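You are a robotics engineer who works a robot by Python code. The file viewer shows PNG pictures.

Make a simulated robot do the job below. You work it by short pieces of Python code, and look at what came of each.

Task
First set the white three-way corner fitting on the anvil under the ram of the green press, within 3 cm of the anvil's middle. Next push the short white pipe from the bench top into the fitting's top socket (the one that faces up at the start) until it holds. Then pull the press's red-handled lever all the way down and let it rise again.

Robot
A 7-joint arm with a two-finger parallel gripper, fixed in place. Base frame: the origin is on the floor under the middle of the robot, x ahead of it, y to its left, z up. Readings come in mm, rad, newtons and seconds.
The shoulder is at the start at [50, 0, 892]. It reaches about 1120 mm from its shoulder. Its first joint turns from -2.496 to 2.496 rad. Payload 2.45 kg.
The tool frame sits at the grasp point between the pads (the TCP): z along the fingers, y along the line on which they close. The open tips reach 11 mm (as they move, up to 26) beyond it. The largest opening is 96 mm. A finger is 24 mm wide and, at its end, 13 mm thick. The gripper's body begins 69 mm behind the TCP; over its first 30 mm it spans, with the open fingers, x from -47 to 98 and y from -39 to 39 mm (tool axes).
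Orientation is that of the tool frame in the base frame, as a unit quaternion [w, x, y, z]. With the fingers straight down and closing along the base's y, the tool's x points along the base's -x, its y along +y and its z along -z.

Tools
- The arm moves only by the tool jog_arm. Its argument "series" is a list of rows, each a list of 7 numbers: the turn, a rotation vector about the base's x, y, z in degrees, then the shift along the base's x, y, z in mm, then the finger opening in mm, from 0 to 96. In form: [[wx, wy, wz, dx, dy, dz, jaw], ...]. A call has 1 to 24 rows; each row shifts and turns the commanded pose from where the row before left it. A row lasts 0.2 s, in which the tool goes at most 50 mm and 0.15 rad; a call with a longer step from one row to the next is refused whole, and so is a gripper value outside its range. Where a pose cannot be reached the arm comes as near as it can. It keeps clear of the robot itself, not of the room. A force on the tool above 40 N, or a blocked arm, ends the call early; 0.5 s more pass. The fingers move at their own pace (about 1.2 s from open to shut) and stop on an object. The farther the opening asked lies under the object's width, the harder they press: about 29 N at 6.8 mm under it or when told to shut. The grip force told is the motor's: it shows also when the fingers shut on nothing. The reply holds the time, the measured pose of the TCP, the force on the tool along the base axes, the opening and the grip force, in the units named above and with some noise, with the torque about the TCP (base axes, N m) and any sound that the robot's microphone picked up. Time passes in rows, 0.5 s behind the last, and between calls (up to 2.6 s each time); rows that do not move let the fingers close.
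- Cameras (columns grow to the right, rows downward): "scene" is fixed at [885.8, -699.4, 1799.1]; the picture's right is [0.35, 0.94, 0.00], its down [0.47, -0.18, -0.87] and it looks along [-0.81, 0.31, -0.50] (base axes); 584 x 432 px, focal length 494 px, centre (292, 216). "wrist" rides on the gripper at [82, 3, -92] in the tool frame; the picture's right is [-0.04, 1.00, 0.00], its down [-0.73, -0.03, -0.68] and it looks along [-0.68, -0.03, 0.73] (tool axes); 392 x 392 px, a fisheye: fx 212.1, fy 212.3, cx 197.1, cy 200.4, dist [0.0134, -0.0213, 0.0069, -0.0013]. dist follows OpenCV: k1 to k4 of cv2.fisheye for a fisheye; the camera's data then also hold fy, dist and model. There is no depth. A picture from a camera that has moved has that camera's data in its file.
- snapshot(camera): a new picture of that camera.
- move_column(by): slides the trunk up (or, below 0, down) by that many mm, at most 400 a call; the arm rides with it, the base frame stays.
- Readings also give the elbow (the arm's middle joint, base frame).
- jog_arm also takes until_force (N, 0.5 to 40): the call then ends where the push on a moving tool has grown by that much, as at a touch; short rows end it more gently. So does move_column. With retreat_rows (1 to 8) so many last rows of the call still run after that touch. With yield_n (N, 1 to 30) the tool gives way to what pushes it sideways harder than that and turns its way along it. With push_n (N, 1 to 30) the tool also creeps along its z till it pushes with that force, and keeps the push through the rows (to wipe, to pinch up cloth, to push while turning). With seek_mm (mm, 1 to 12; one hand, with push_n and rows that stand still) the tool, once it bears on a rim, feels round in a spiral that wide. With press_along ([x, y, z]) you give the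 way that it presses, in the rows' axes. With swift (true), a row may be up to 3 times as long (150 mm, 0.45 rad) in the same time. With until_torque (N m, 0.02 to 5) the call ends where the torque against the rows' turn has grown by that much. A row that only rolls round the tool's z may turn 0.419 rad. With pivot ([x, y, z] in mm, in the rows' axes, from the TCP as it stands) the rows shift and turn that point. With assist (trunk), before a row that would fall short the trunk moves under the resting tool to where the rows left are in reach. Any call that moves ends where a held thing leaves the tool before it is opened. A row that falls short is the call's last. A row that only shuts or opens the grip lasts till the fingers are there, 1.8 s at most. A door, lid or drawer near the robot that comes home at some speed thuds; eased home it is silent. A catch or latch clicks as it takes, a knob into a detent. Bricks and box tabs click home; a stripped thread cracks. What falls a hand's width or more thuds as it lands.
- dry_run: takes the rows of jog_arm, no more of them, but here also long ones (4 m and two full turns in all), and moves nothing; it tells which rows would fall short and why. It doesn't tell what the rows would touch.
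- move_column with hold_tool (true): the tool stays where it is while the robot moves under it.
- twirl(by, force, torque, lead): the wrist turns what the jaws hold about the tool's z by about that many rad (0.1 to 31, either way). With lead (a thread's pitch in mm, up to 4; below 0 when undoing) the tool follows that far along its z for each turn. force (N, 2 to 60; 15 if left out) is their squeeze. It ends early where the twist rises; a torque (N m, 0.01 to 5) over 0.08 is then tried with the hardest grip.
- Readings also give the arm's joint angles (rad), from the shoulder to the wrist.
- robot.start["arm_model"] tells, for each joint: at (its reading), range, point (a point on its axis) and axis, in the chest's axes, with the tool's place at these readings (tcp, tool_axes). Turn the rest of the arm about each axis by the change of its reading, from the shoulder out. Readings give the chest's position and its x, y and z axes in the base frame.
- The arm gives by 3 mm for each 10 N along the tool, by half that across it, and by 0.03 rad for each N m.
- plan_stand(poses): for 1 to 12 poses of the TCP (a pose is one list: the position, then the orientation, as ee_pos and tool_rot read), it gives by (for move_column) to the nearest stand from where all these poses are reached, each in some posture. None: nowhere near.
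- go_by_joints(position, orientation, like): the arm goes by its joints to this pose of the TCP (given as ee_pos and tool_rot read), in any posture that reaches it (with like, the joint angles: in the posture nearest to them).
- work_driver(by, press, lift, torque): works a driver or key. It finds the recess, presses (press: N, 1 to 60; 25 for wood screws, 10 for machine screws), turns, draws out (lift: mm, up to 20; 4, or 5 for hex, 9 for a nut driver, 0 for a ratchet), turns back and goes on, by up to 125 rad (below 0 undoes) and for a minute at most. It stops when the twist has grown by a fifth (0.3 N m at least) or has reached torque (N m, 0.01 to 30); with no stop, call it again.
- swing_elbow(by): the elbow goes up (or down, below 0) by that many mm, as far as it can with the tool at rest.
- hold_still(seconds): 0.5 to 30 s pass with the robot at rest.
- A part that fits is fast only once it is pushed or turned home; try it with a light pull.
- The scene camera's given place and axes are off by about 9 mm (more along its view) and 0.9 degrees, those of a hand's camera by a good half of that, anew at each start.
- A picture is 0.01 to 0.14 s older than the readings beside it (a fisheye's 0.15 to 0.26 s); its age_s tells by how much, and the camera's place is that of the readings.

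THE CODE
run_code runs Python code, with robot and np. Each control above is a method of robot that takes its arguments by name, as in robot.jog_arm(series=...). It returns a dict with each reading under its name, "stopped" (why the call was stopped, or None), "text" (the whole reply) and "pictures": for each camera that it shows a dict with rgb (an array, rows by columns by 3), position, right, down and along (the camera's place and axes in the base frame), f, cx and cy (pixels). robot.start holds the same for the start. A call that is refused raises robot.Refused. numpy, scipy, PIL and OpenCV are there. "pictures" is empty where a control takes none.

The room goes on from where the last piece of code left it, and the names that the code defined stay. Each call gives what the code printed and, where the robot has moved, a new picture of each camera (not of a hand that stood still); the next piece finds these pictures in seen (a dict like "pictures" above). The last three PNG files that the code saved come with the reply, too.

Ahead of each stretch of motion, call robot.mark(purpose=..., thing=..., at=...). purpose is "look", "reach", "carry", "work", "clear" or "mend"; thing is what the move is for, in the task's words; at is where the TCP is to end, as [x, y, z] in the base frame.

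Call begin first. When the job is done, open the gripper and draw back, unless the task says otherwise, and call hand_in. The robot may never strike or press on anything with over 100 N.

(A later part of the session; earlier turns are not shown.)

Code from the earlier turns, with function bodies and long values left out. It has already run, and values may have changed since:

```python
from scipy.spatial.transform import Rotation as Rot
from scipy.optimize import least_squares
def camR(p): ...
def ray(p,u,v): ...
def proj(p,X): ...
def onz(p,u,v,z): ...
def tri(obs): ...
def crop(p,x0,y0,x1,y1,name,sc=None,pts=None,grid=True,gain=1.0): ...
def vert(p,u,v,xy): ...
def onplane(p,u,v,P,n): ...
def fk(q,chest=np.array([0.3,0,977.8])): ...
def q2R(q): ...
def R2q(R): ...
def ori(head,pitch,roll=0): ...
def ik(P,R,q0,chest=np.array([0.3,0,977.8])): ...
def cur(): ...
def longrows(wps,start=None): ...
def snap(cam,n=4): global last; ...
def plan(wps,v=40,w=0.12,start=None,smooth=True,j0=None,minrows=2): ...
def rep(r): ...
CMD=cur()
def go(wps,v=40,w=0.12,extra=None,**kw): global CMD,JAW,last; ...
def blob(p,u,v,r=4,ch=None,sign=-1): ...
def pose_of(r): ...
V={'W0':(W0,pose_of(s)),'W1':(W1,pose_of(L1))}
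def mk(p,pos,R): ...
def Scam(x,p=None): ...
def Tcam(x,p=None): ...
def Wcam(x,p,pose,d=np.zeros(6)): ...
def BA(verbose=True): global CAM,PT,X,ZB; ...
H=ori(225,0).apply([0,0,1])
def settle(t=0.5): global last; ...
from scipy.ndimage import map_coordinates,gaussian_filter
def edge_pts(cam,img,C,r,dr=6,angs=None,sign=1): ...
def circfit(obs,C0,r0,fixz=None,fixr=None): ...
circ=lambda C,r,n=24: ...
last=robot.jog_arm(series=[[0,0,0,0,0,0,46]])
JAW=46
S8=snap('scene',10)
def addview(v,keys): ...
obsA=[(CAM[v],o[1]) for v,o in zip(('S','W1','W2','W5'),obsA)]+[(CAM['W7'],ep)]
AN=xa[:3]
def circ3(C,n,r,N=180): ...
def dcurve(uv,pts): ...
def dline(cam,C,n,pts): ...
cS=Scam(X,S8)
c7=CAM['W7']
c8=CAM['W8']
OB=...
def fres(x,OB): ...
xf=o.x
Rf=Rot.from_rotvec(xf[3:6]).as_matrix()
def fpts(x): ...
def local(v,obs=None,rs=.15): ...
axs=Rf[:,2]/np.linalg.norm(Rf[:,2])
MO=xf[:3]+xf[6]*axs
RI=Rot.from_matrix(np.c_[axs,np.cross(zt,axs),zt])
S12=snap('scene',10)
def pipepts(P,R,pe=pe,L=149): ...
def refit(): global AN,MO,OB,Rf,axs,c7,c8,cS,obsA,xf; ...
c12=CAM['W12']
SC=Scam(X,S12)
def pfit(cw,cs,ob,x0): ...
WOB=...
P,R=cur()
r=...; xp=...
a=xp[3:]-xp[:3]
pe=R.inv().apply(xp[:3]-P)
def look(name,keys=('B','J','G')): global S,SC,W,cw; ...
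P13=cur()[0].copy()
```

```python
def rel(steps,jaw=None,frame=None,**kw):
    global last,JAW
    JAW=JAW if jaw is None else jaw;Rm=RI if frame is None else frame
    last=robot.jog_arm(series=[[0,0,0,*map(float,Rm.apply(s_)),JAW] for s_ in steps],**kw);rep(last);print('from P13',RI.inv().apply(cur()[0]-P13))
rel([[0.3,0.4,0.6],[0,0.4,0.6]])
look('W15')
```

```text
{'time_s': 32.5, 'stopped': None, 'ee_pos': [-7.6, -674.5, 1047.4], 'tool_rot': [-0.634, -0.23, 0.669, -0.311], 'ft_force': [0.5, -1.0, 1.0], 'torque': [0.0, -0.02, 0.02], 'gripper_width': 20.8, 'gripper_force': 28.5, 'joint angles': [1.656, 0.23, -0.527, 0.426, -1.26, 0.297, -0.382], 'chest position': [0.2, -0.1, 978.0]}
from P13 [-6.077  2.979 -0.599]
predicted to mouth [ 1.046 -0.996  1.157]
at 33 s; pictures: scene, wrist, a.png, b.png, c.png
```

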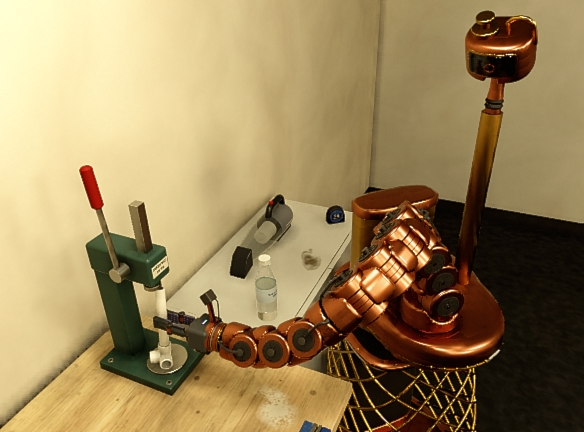

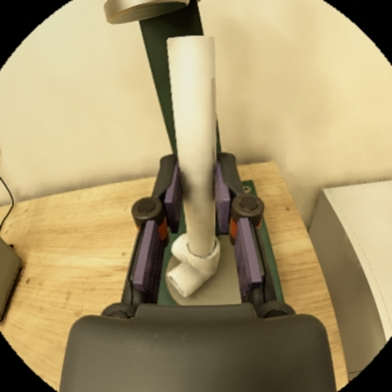

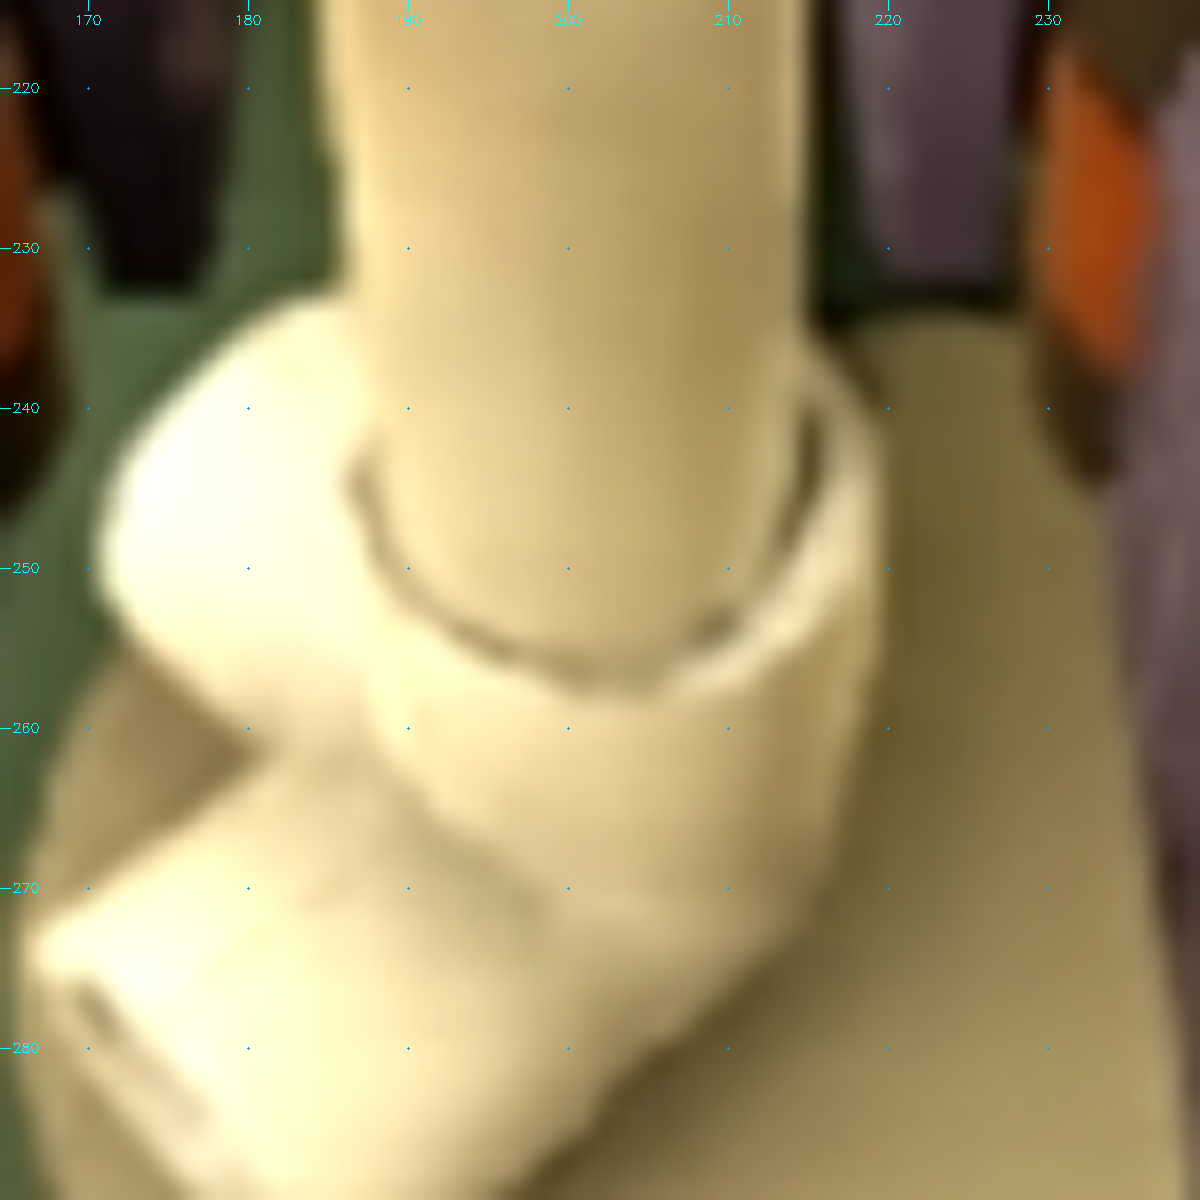

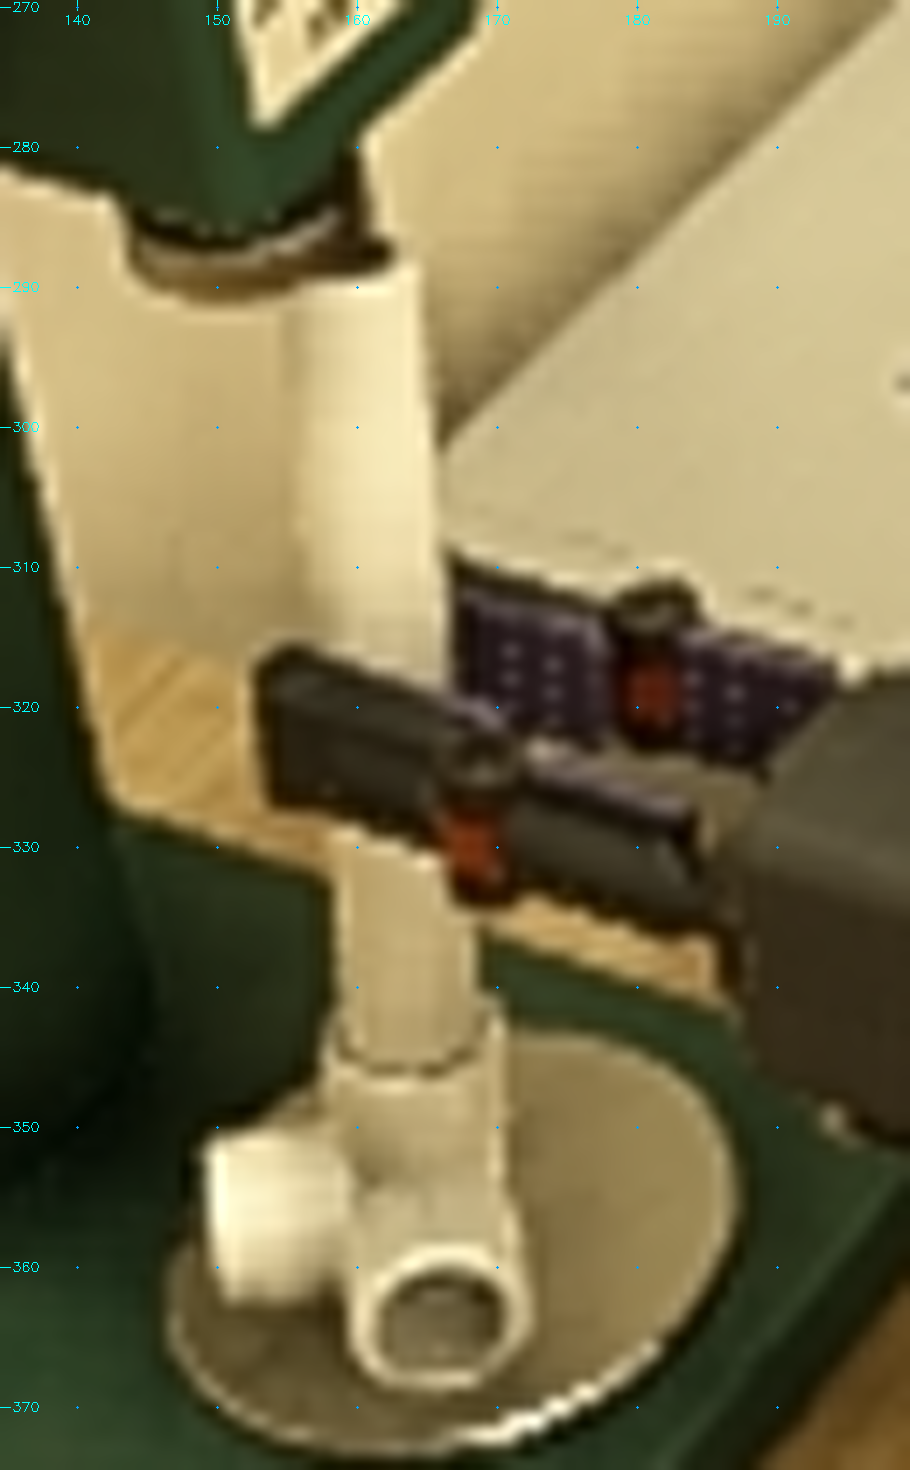

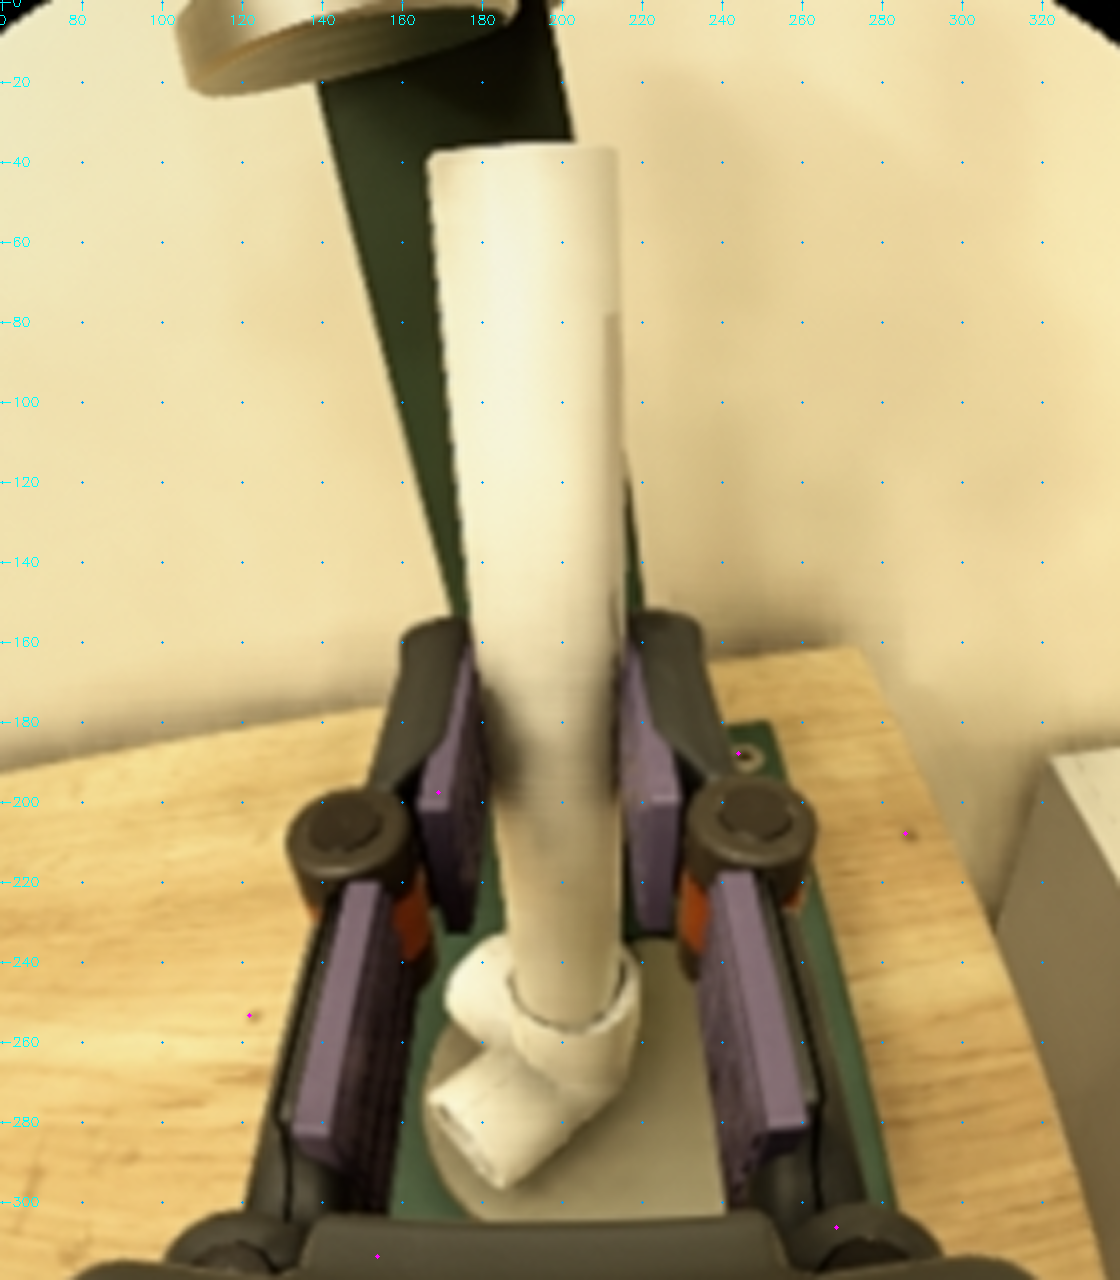

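```python
rel([[1.2,0,0.5],[0.8,0,1.0]])
look('W16')
```

```text
{'time_s': 33.4, 'stopped': None, 'ee_pos': [-9.8, -676.5, 1050.6], 'tool_rot': [-0.634, -0.23, 0.67, -0.311], 'ft_force': [-0.3, -0.4, -0.6], 'torque': [0.02, -0.01, -0.03], 'gripper_width': 20.8, 'gripper_force': 28.6, 'joint angles': [1.662, 0.229, -0.525, 0.424, -1.265, 0.295, -0.387], 'chest position': [0.3, -0.1, 978.0]}
from P13 [-2.867  2.717  2.351]
predicted to mouth [-2.134 -0.717 -1.713]
at 33 s; pictures: scene, wrist, a.png, b.png, c.png
```

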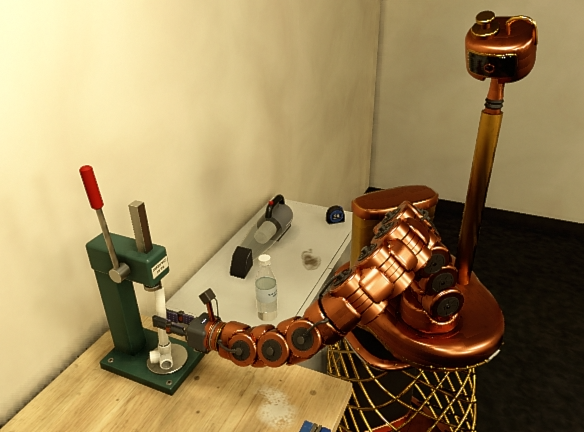

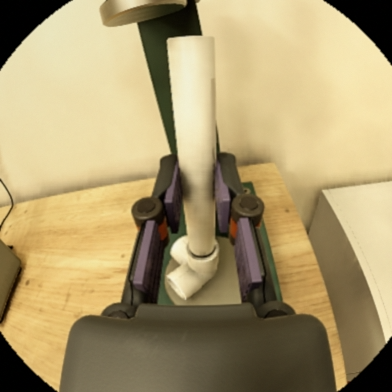

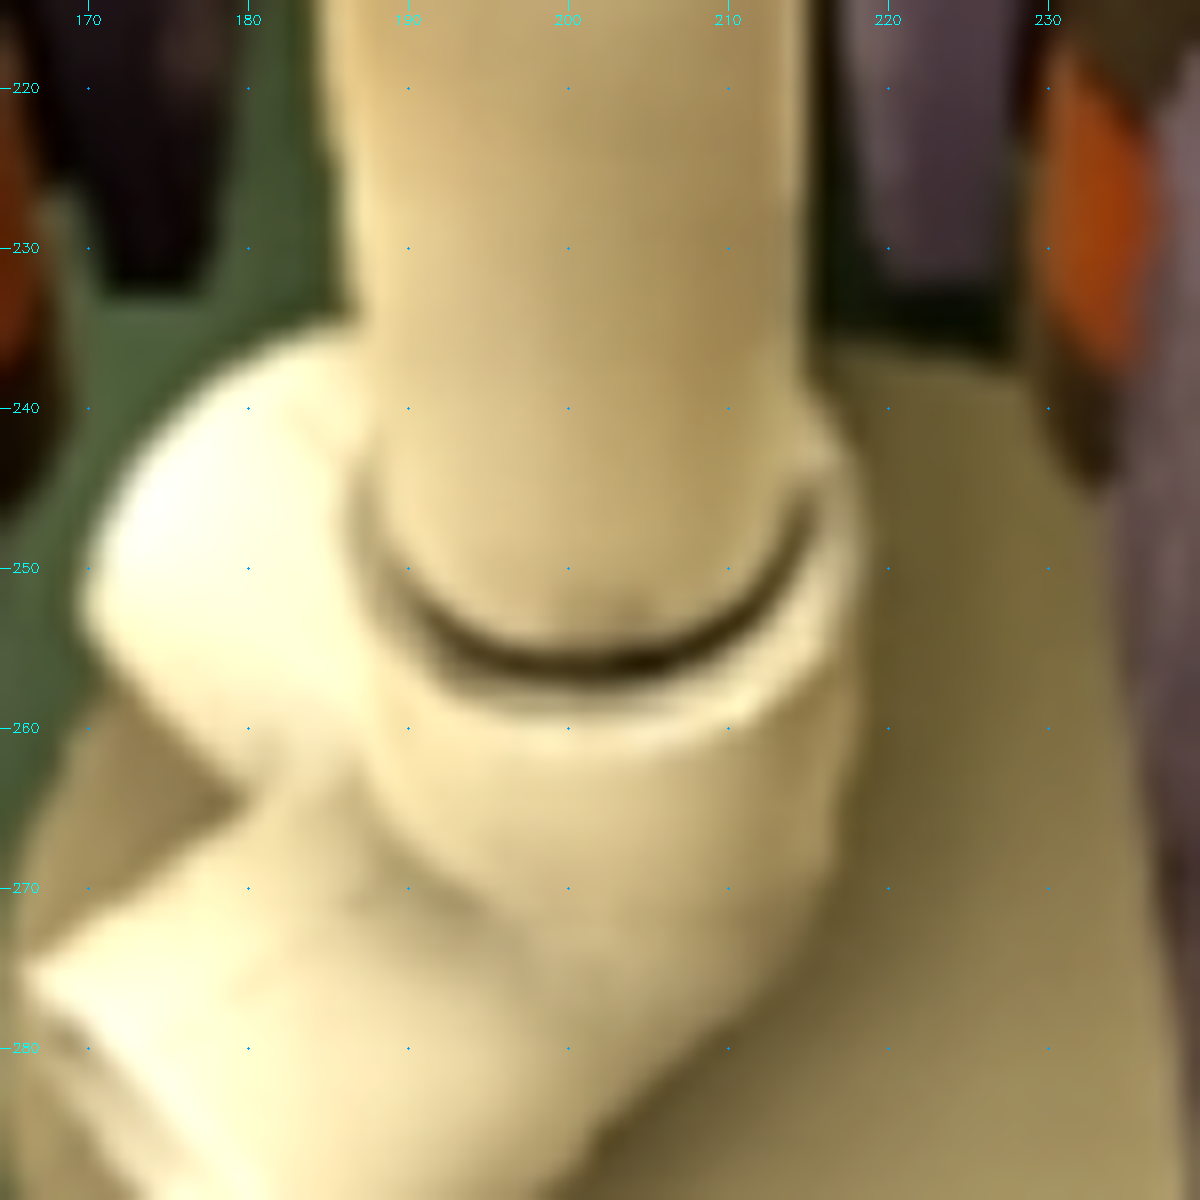

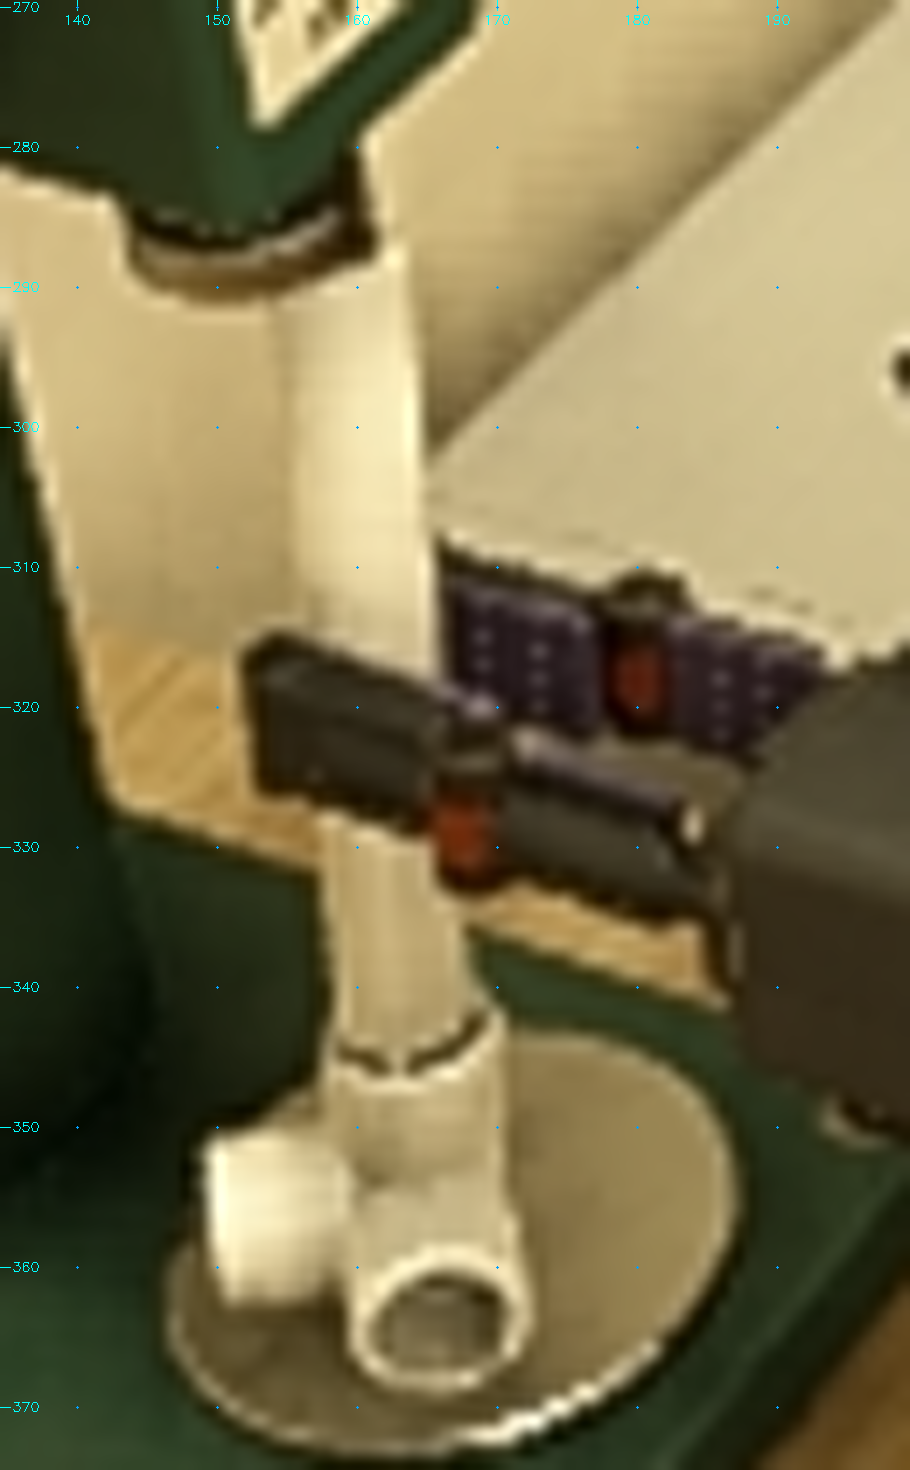

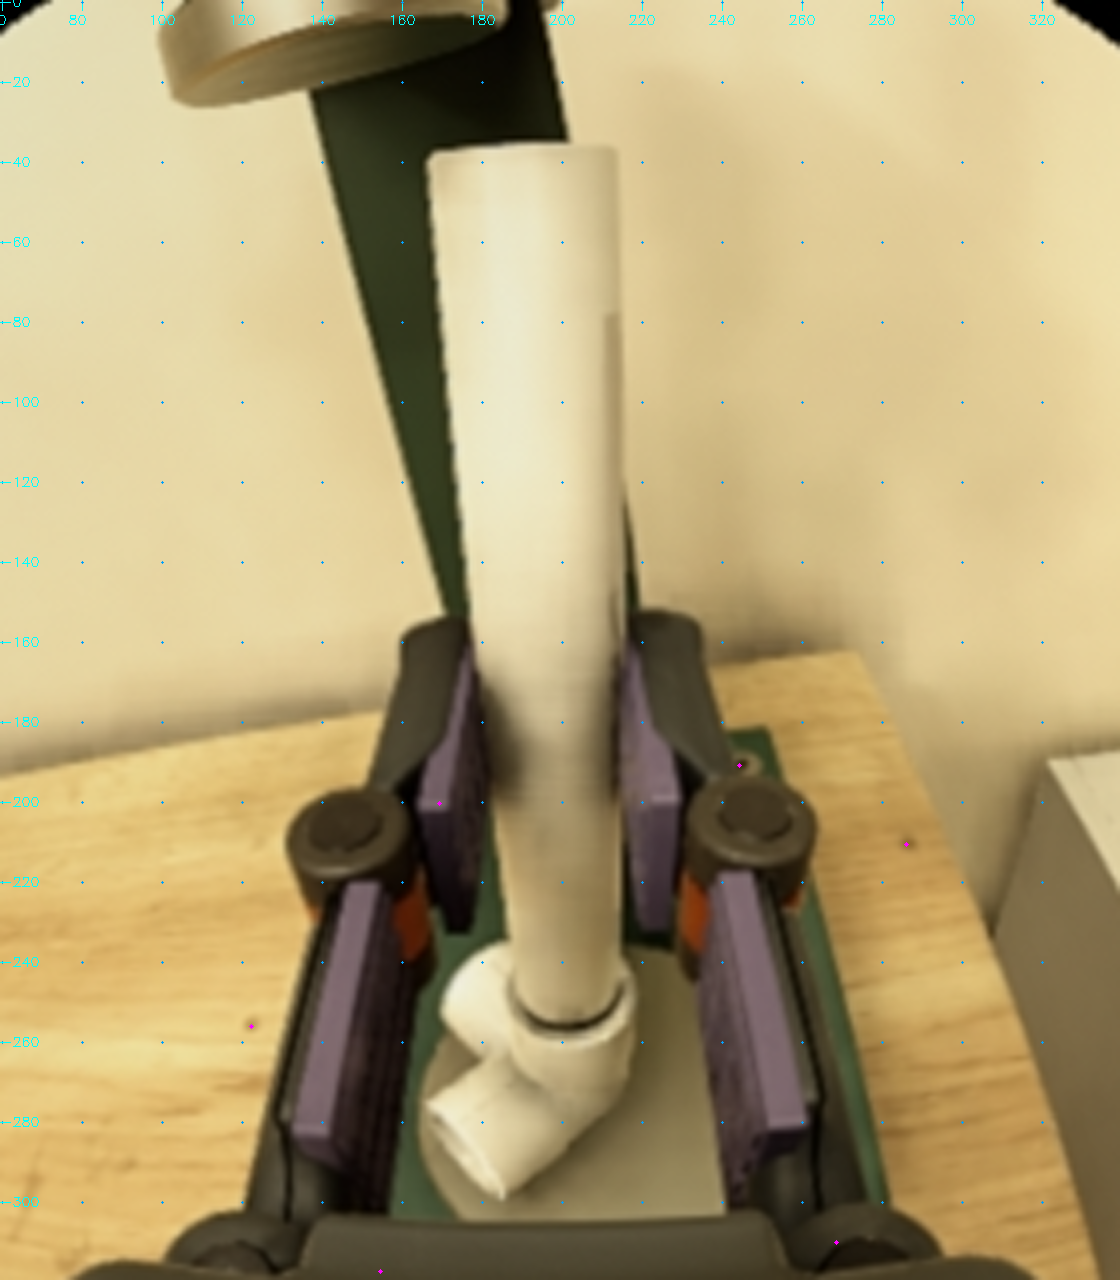

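```python
rel([[-1.5,0,0]]*8,until_force=6)
look('W17')
```

```text
{'time_s': 34.8, 'stopped': "stopped in row 5: the force on the tool changed by as much as was asked; the commanded pose now lies on the row's line, as far along as the tool got", 'ee_pos': [-8.2, -677.2, 1048.3], 'tool_rot': [-0.635, -0.231, 0.668, -0.311], 'ft_force': [-0.9, -0.6, 0.6], 'torque': [-0.04, 0.07, -0.03], 'gripper_width': 20.8, 'gripper_force': 29.4, 'joint angles': [1.662, 0.23, -0.527, 0.424, -1.265, 0.297, -0.384], 'chest position': [0.3, -0.1, 977.9]}
["stopped in row 5: the force on the tool changed by as much as was asked; the commanded pose now lies on the row's line, as far along as the tool got"]
from P13 [-5.357  1.393  1.73 ]
predicted to mouth [ 0.301  0.433 -1.323]
at 35 s; pictures: scene, wrist, a.png, b.png, c.png
```

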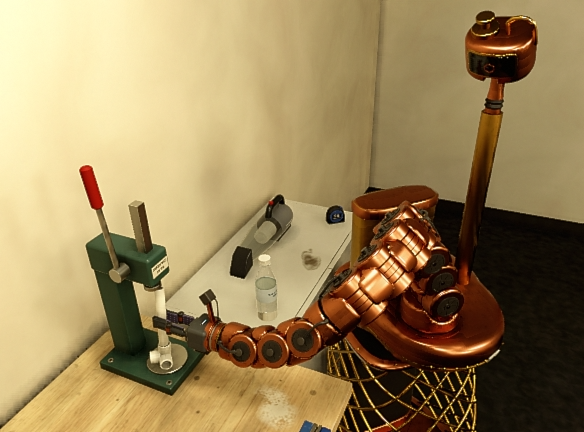

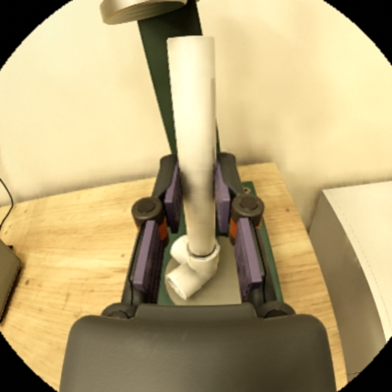

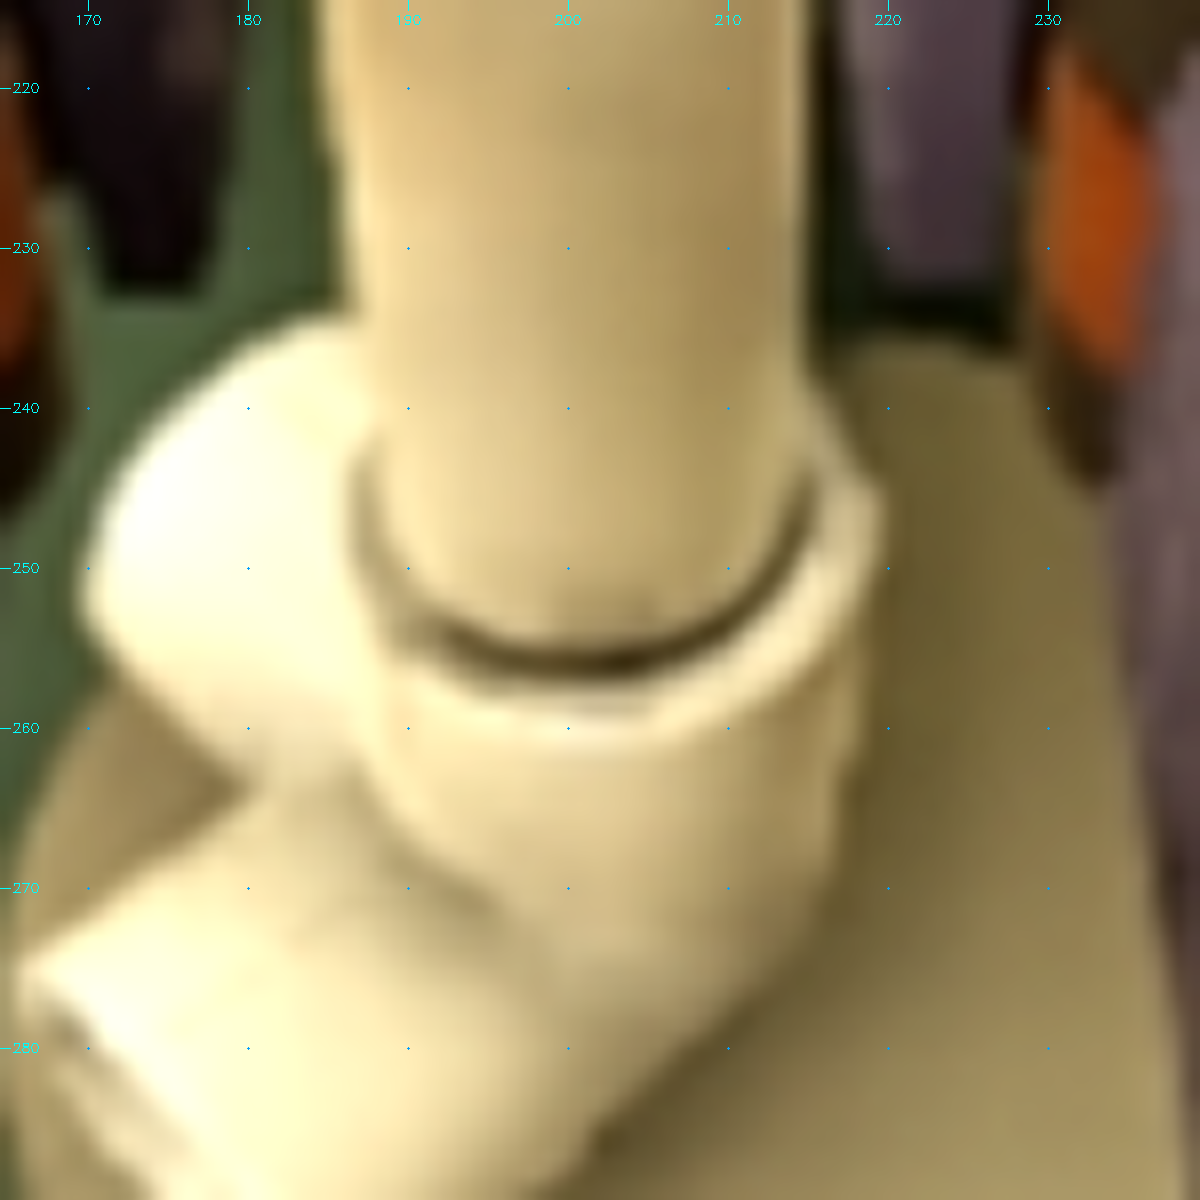

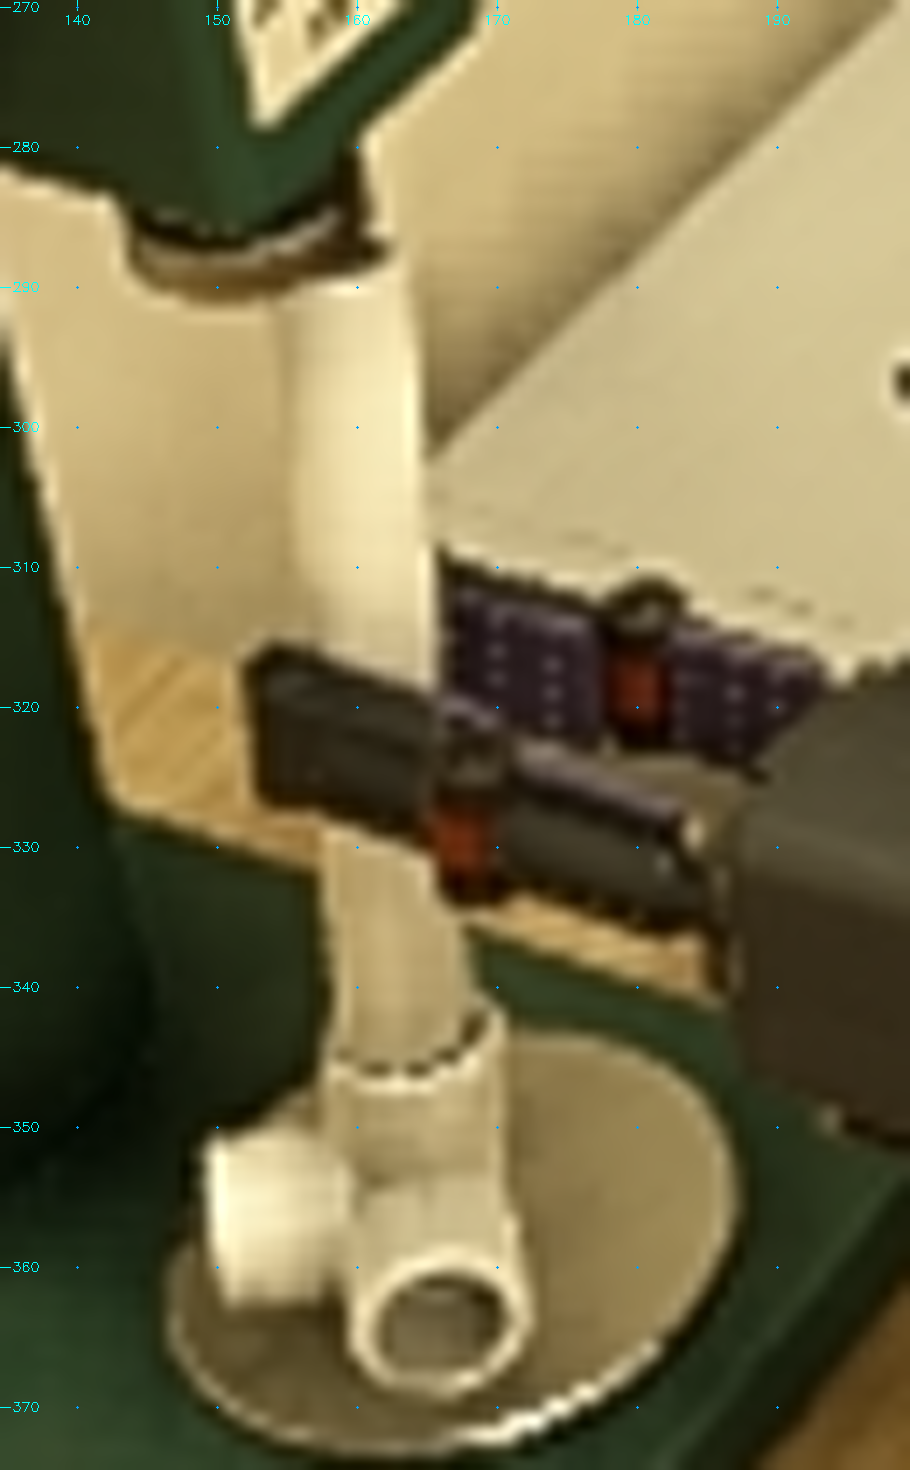

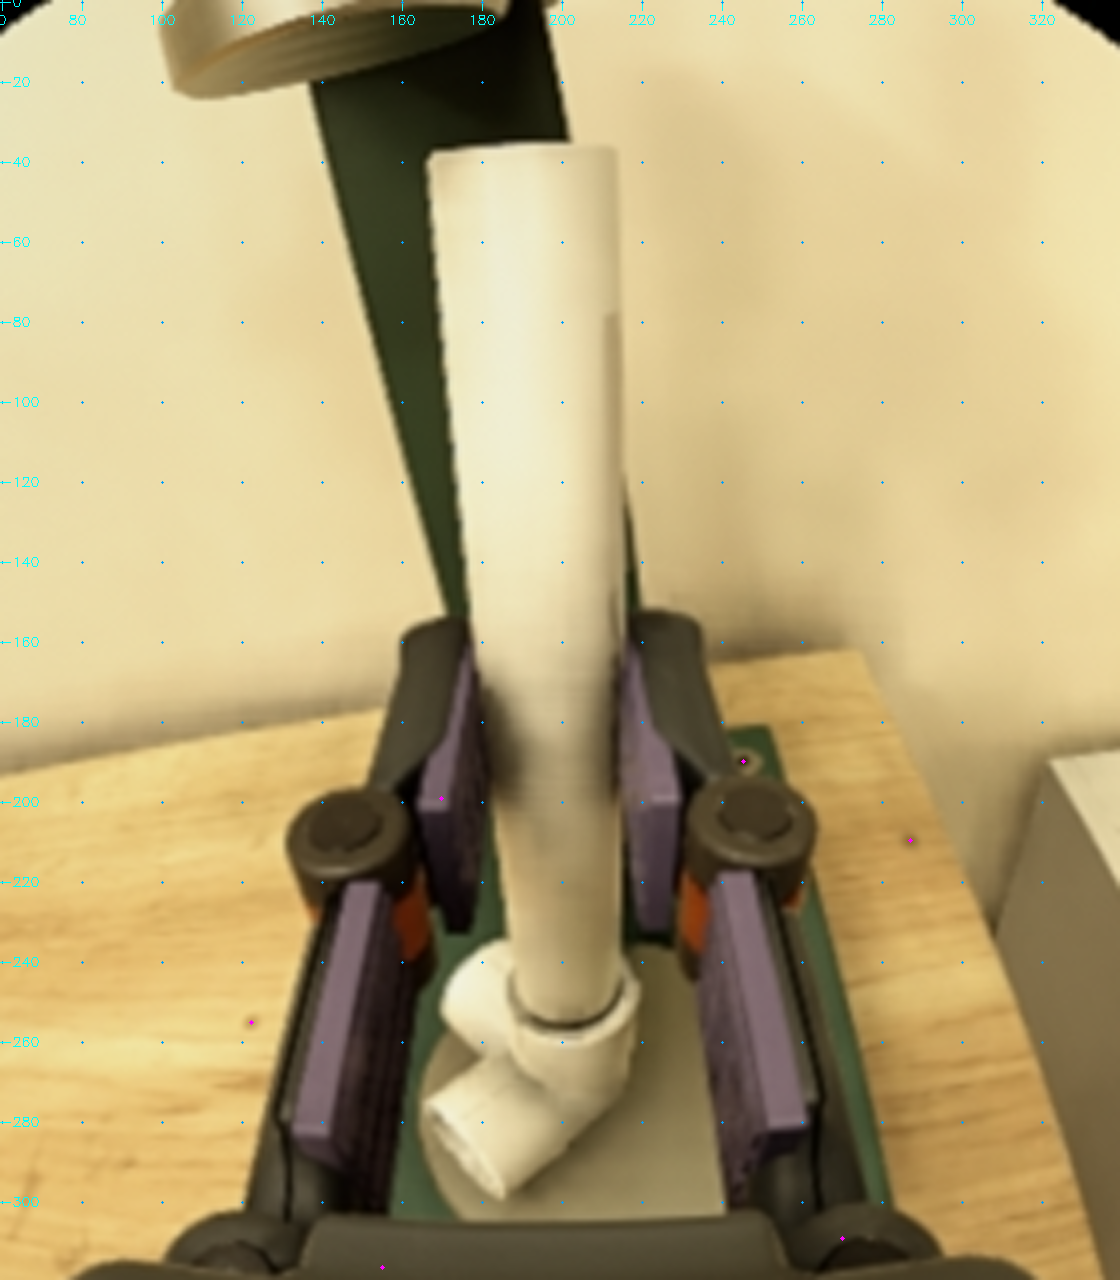

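```python
rel([[0.6,0,-0.7],[0,0,-1.0]])
look('W18')
```

```text
{'time_s': 35.4, 'stopped': None, 'ee_pos': [-7.5, -676.3, 1047.4], 'tool_rot': [-0.634, -0.231, 0.669, -0.312], 'ft_force': [0.2, -0.4, 0.0], 'torque': [0.0, -0.01, 0.02], 'gripper_width': 20.8, 'gripper_force': 28.3, 'joint angles': [1.66, 0.23, -0.527, 0.426, -1.264, 0.297, -0.382], 'chest position': [0.3, -0.2, 977.9]}
from P13 [-6.239  1.647  0.604]
predicted to mouth [ 1.214  0.374 -0.038]
at 35 s; pictures: scene, wrist, a.png, b.png, c.png
```

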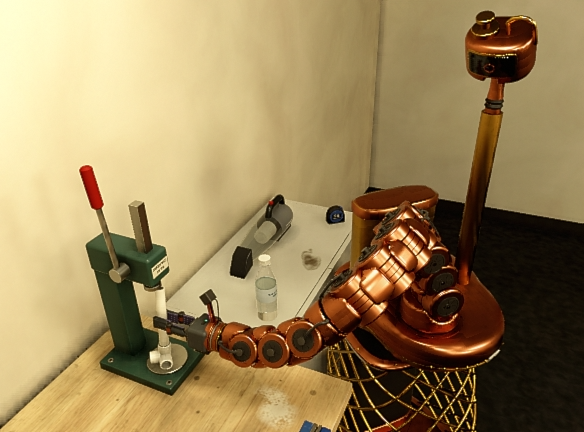

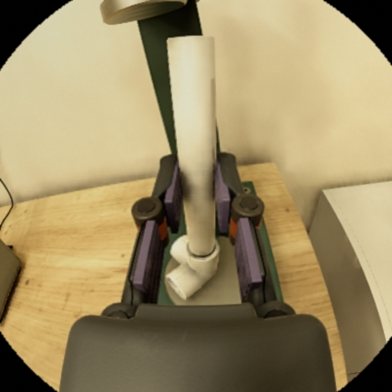

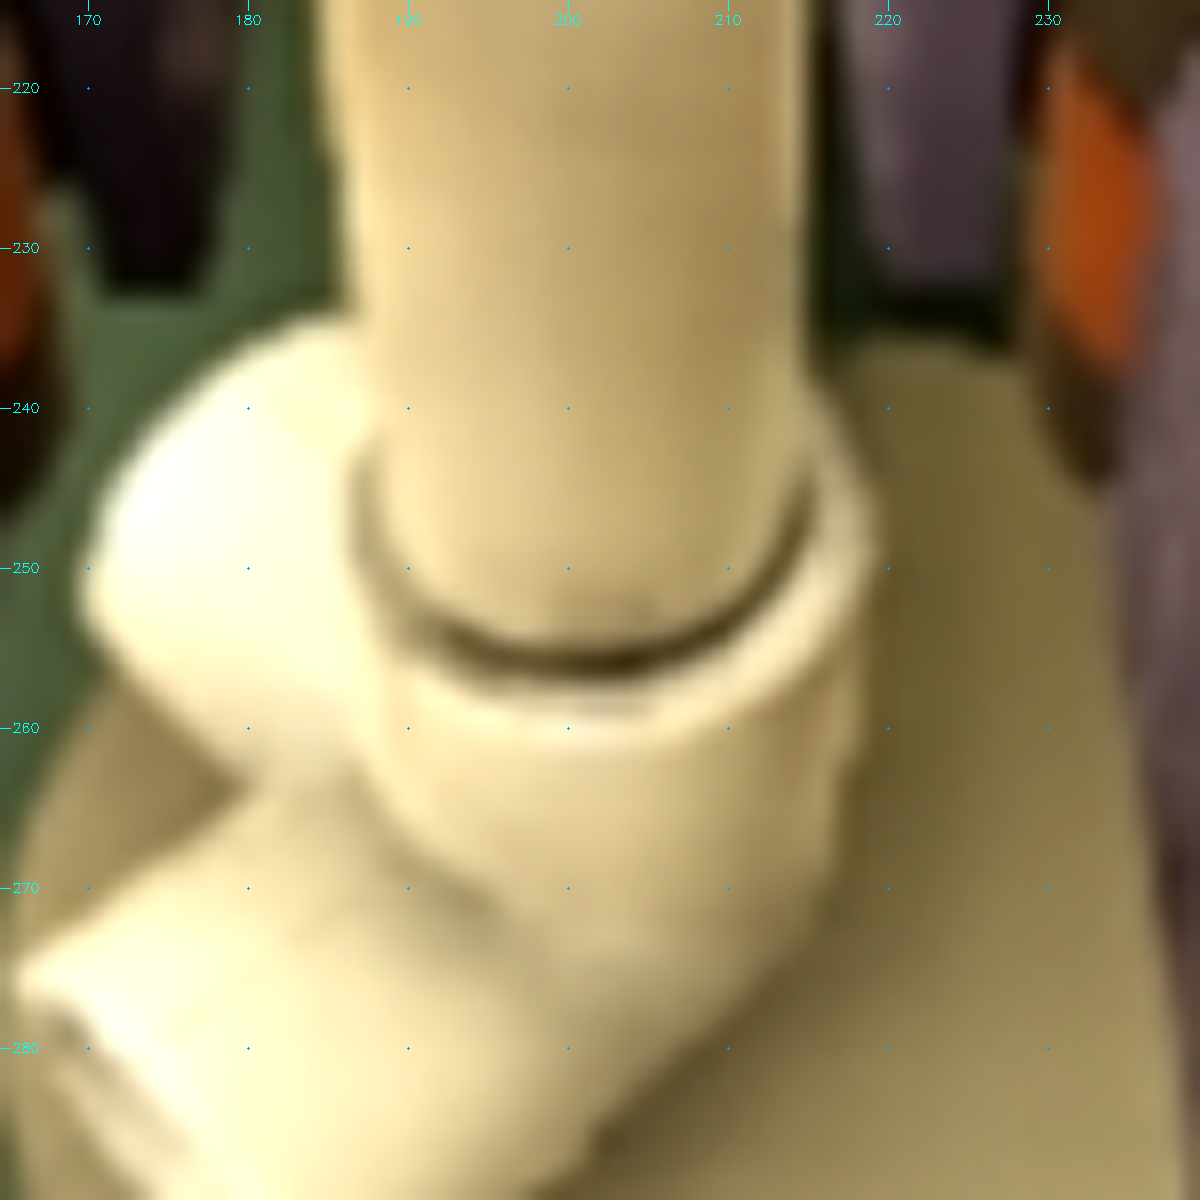

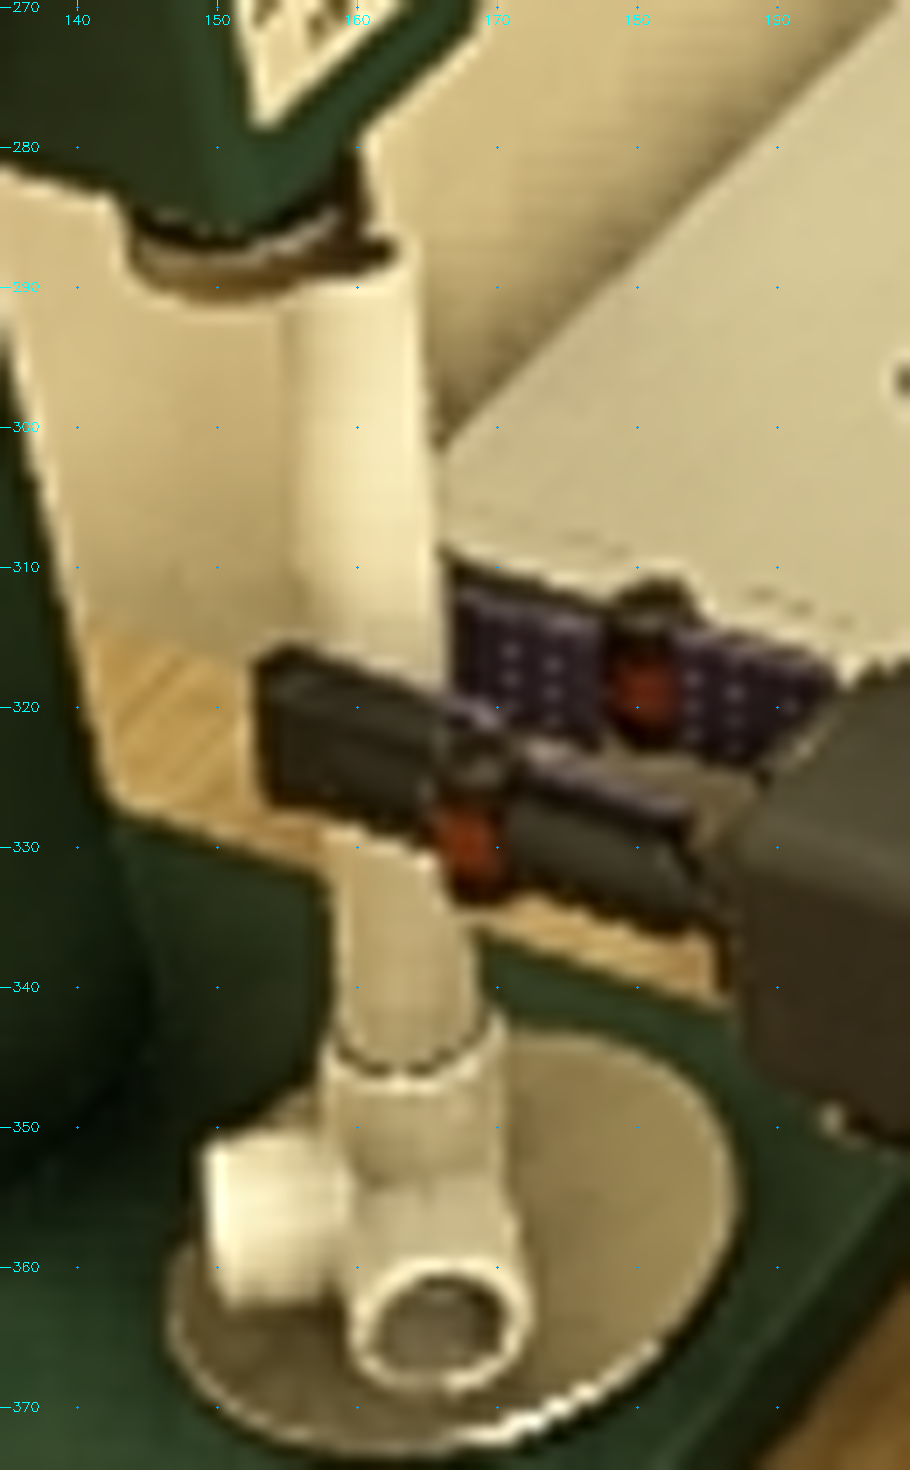

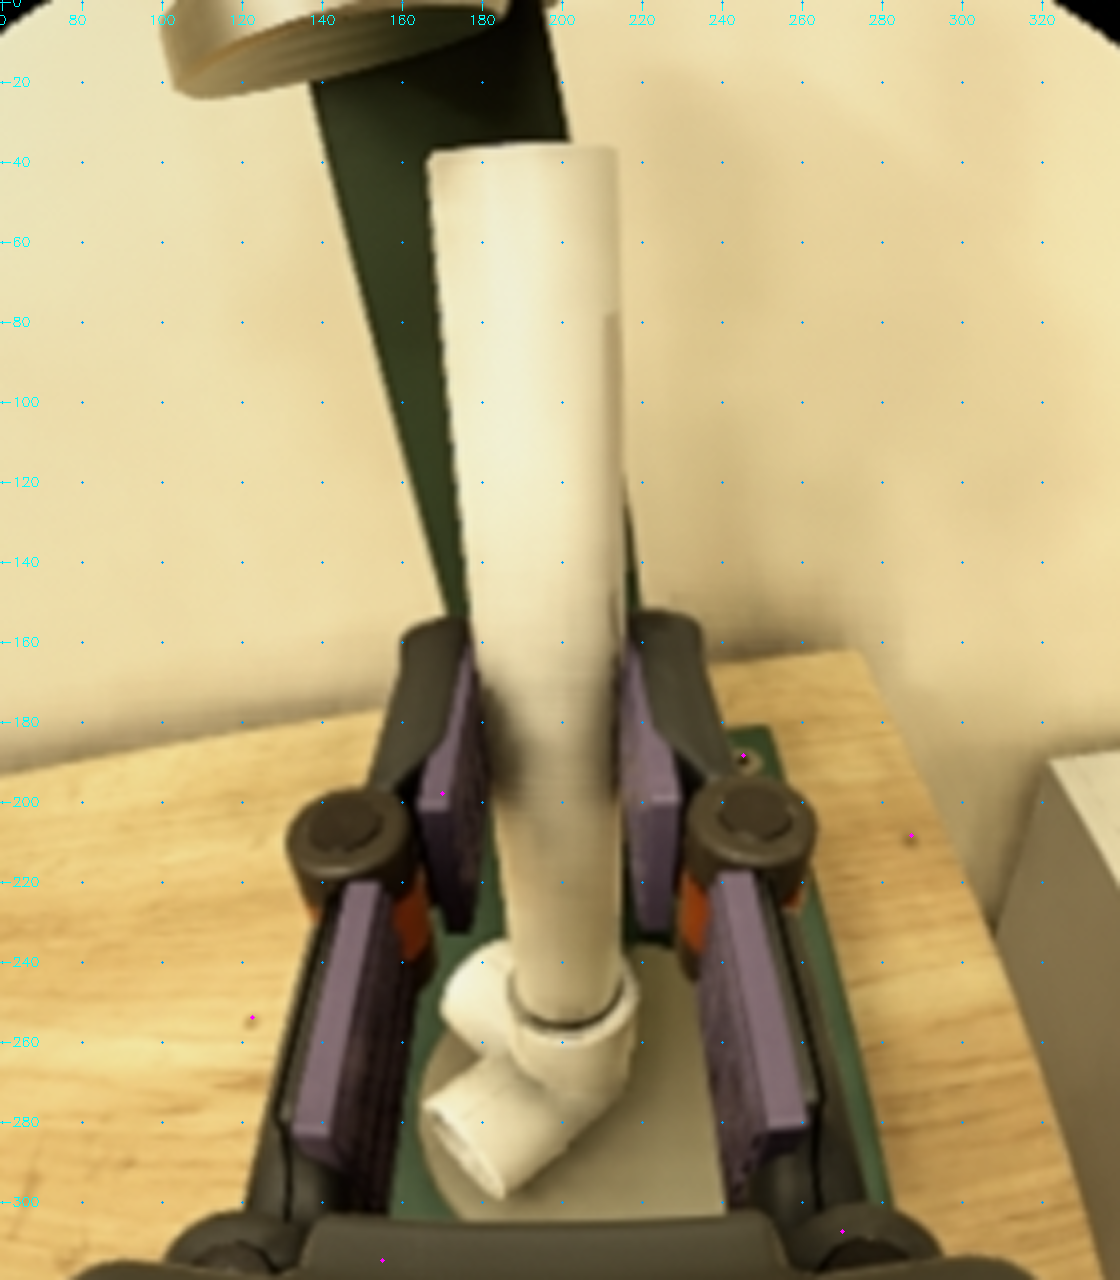

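```python
rel([[1,0,0],[1,0,0]])
look('W19')
def track(A,B,box):
    x0,y0,x1,y1=box;a=gaussian_filter(A['rgb'].mean(2),.8);b=gaussian_filter(B['rgb'].mean(2),.8)
    yy,xx=np.mgrid[y0:y1,x0:x1];t=a[y0:y1,x0:x1];t=(t-t.mean())/t.std()
    def f(d):
        s_=map_coordinates(b,[yy+d[1],xx+d[0]],order=1,mode='nearest');return ((s_-s_.mean())/s_.std()-t).ravel()
    d0=min(((dx+.1,dy+.1) for dx in range(-6,7) for dy in range(-14,15)),key=lambda d:(f(d)**2).sum())
    return least_squares(f,d0).x
boxes={'ramL':(98,12,122,30),'sockB':(166,232,186,262),'sockA':(164,270,196,300),'G':(117,250,128,261),'J':(281,204,293,215),'body':(190,261,222,286),'cab':(310,182,335,200)}
for n in('W13','W14','W16','W18','W19'):
    print(n,{k:track(V['W17'][0],V[n][0],b).round(2).tolist() for k,b in boxes.items()})
```

```text
{'time_s': 36.1, 'stopped': None, 'ee_pos': [-9.1, -675.2, 1049.9], 'tool_rot': [-0.634, -0.232, 0.669, -0.311], 'ft_force': [0.1, 0.2, 0.4], 'torque': [0.04, -0.03, -0.02], 'gripper_width': 20.8, 'gripper_force': 29.3, 'joint angles': [1.655, 0.229, -0.525, 0.426, -1.262, 0.295, -0.387], 'chest position': [0.3, -0.1, 978.0]}
from P13 [-3.517  3.226  0.941]
predicted to mouth [-1.485 -1.405 -0.298]
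W13 {'ramL': [3.85, 12.22], 'sockB': [1.3, 2.42], 'sockA': [1.45, 1.35], 'G': [1.16, 1.54], 'J': [-1.57, 2.35], 'body': [0.2, 1.8], 'cab': [-1.35, 1.85]}
W14 {'ramL': [3.81, -0.51], 'sockB': [0.59, -1.6], 'sockA': [0.98, -2.15], 'G': [0.82, -1.43], 'J': [0.07, -1.25], 'body': [0.36, -1.83], 'cab': [0.1, -0.65]}
W16 {'ramL': [-0.29, 2.14], 'sockB': [0.05, 0.62], 'sockA': [-0.08, 0.5], 'G': [0.06, 0.47], 'J': [-0.38, 0.53], 'body': [0.05, 0.53], 'cab': [-0.37, 0.27]}
W18 {'ramL': [0.21, -0.02], 'sockB': [-0.01, -0.03], 'sockA': [-0.05, 0.02], 'G': [-0.03, 0.02], 'J': [-0.02, 0.01], 'body': [-0.05, -0.03], 'cab': [-0.03, 0.04]}
W19 {'ramL': [0.84, 2.84], 'sockB': [-0.29, -0.55], 'sockA': [-0.2, -1.13], 'G': [0.24, -0.63], 'J': [-0.96, -0.3], 'body': [-0.63, -1.06], 'cab': [-0.67, -0.11]}
at 36 s; pictures: scene, wrist, a.png, b.png, c.png
```

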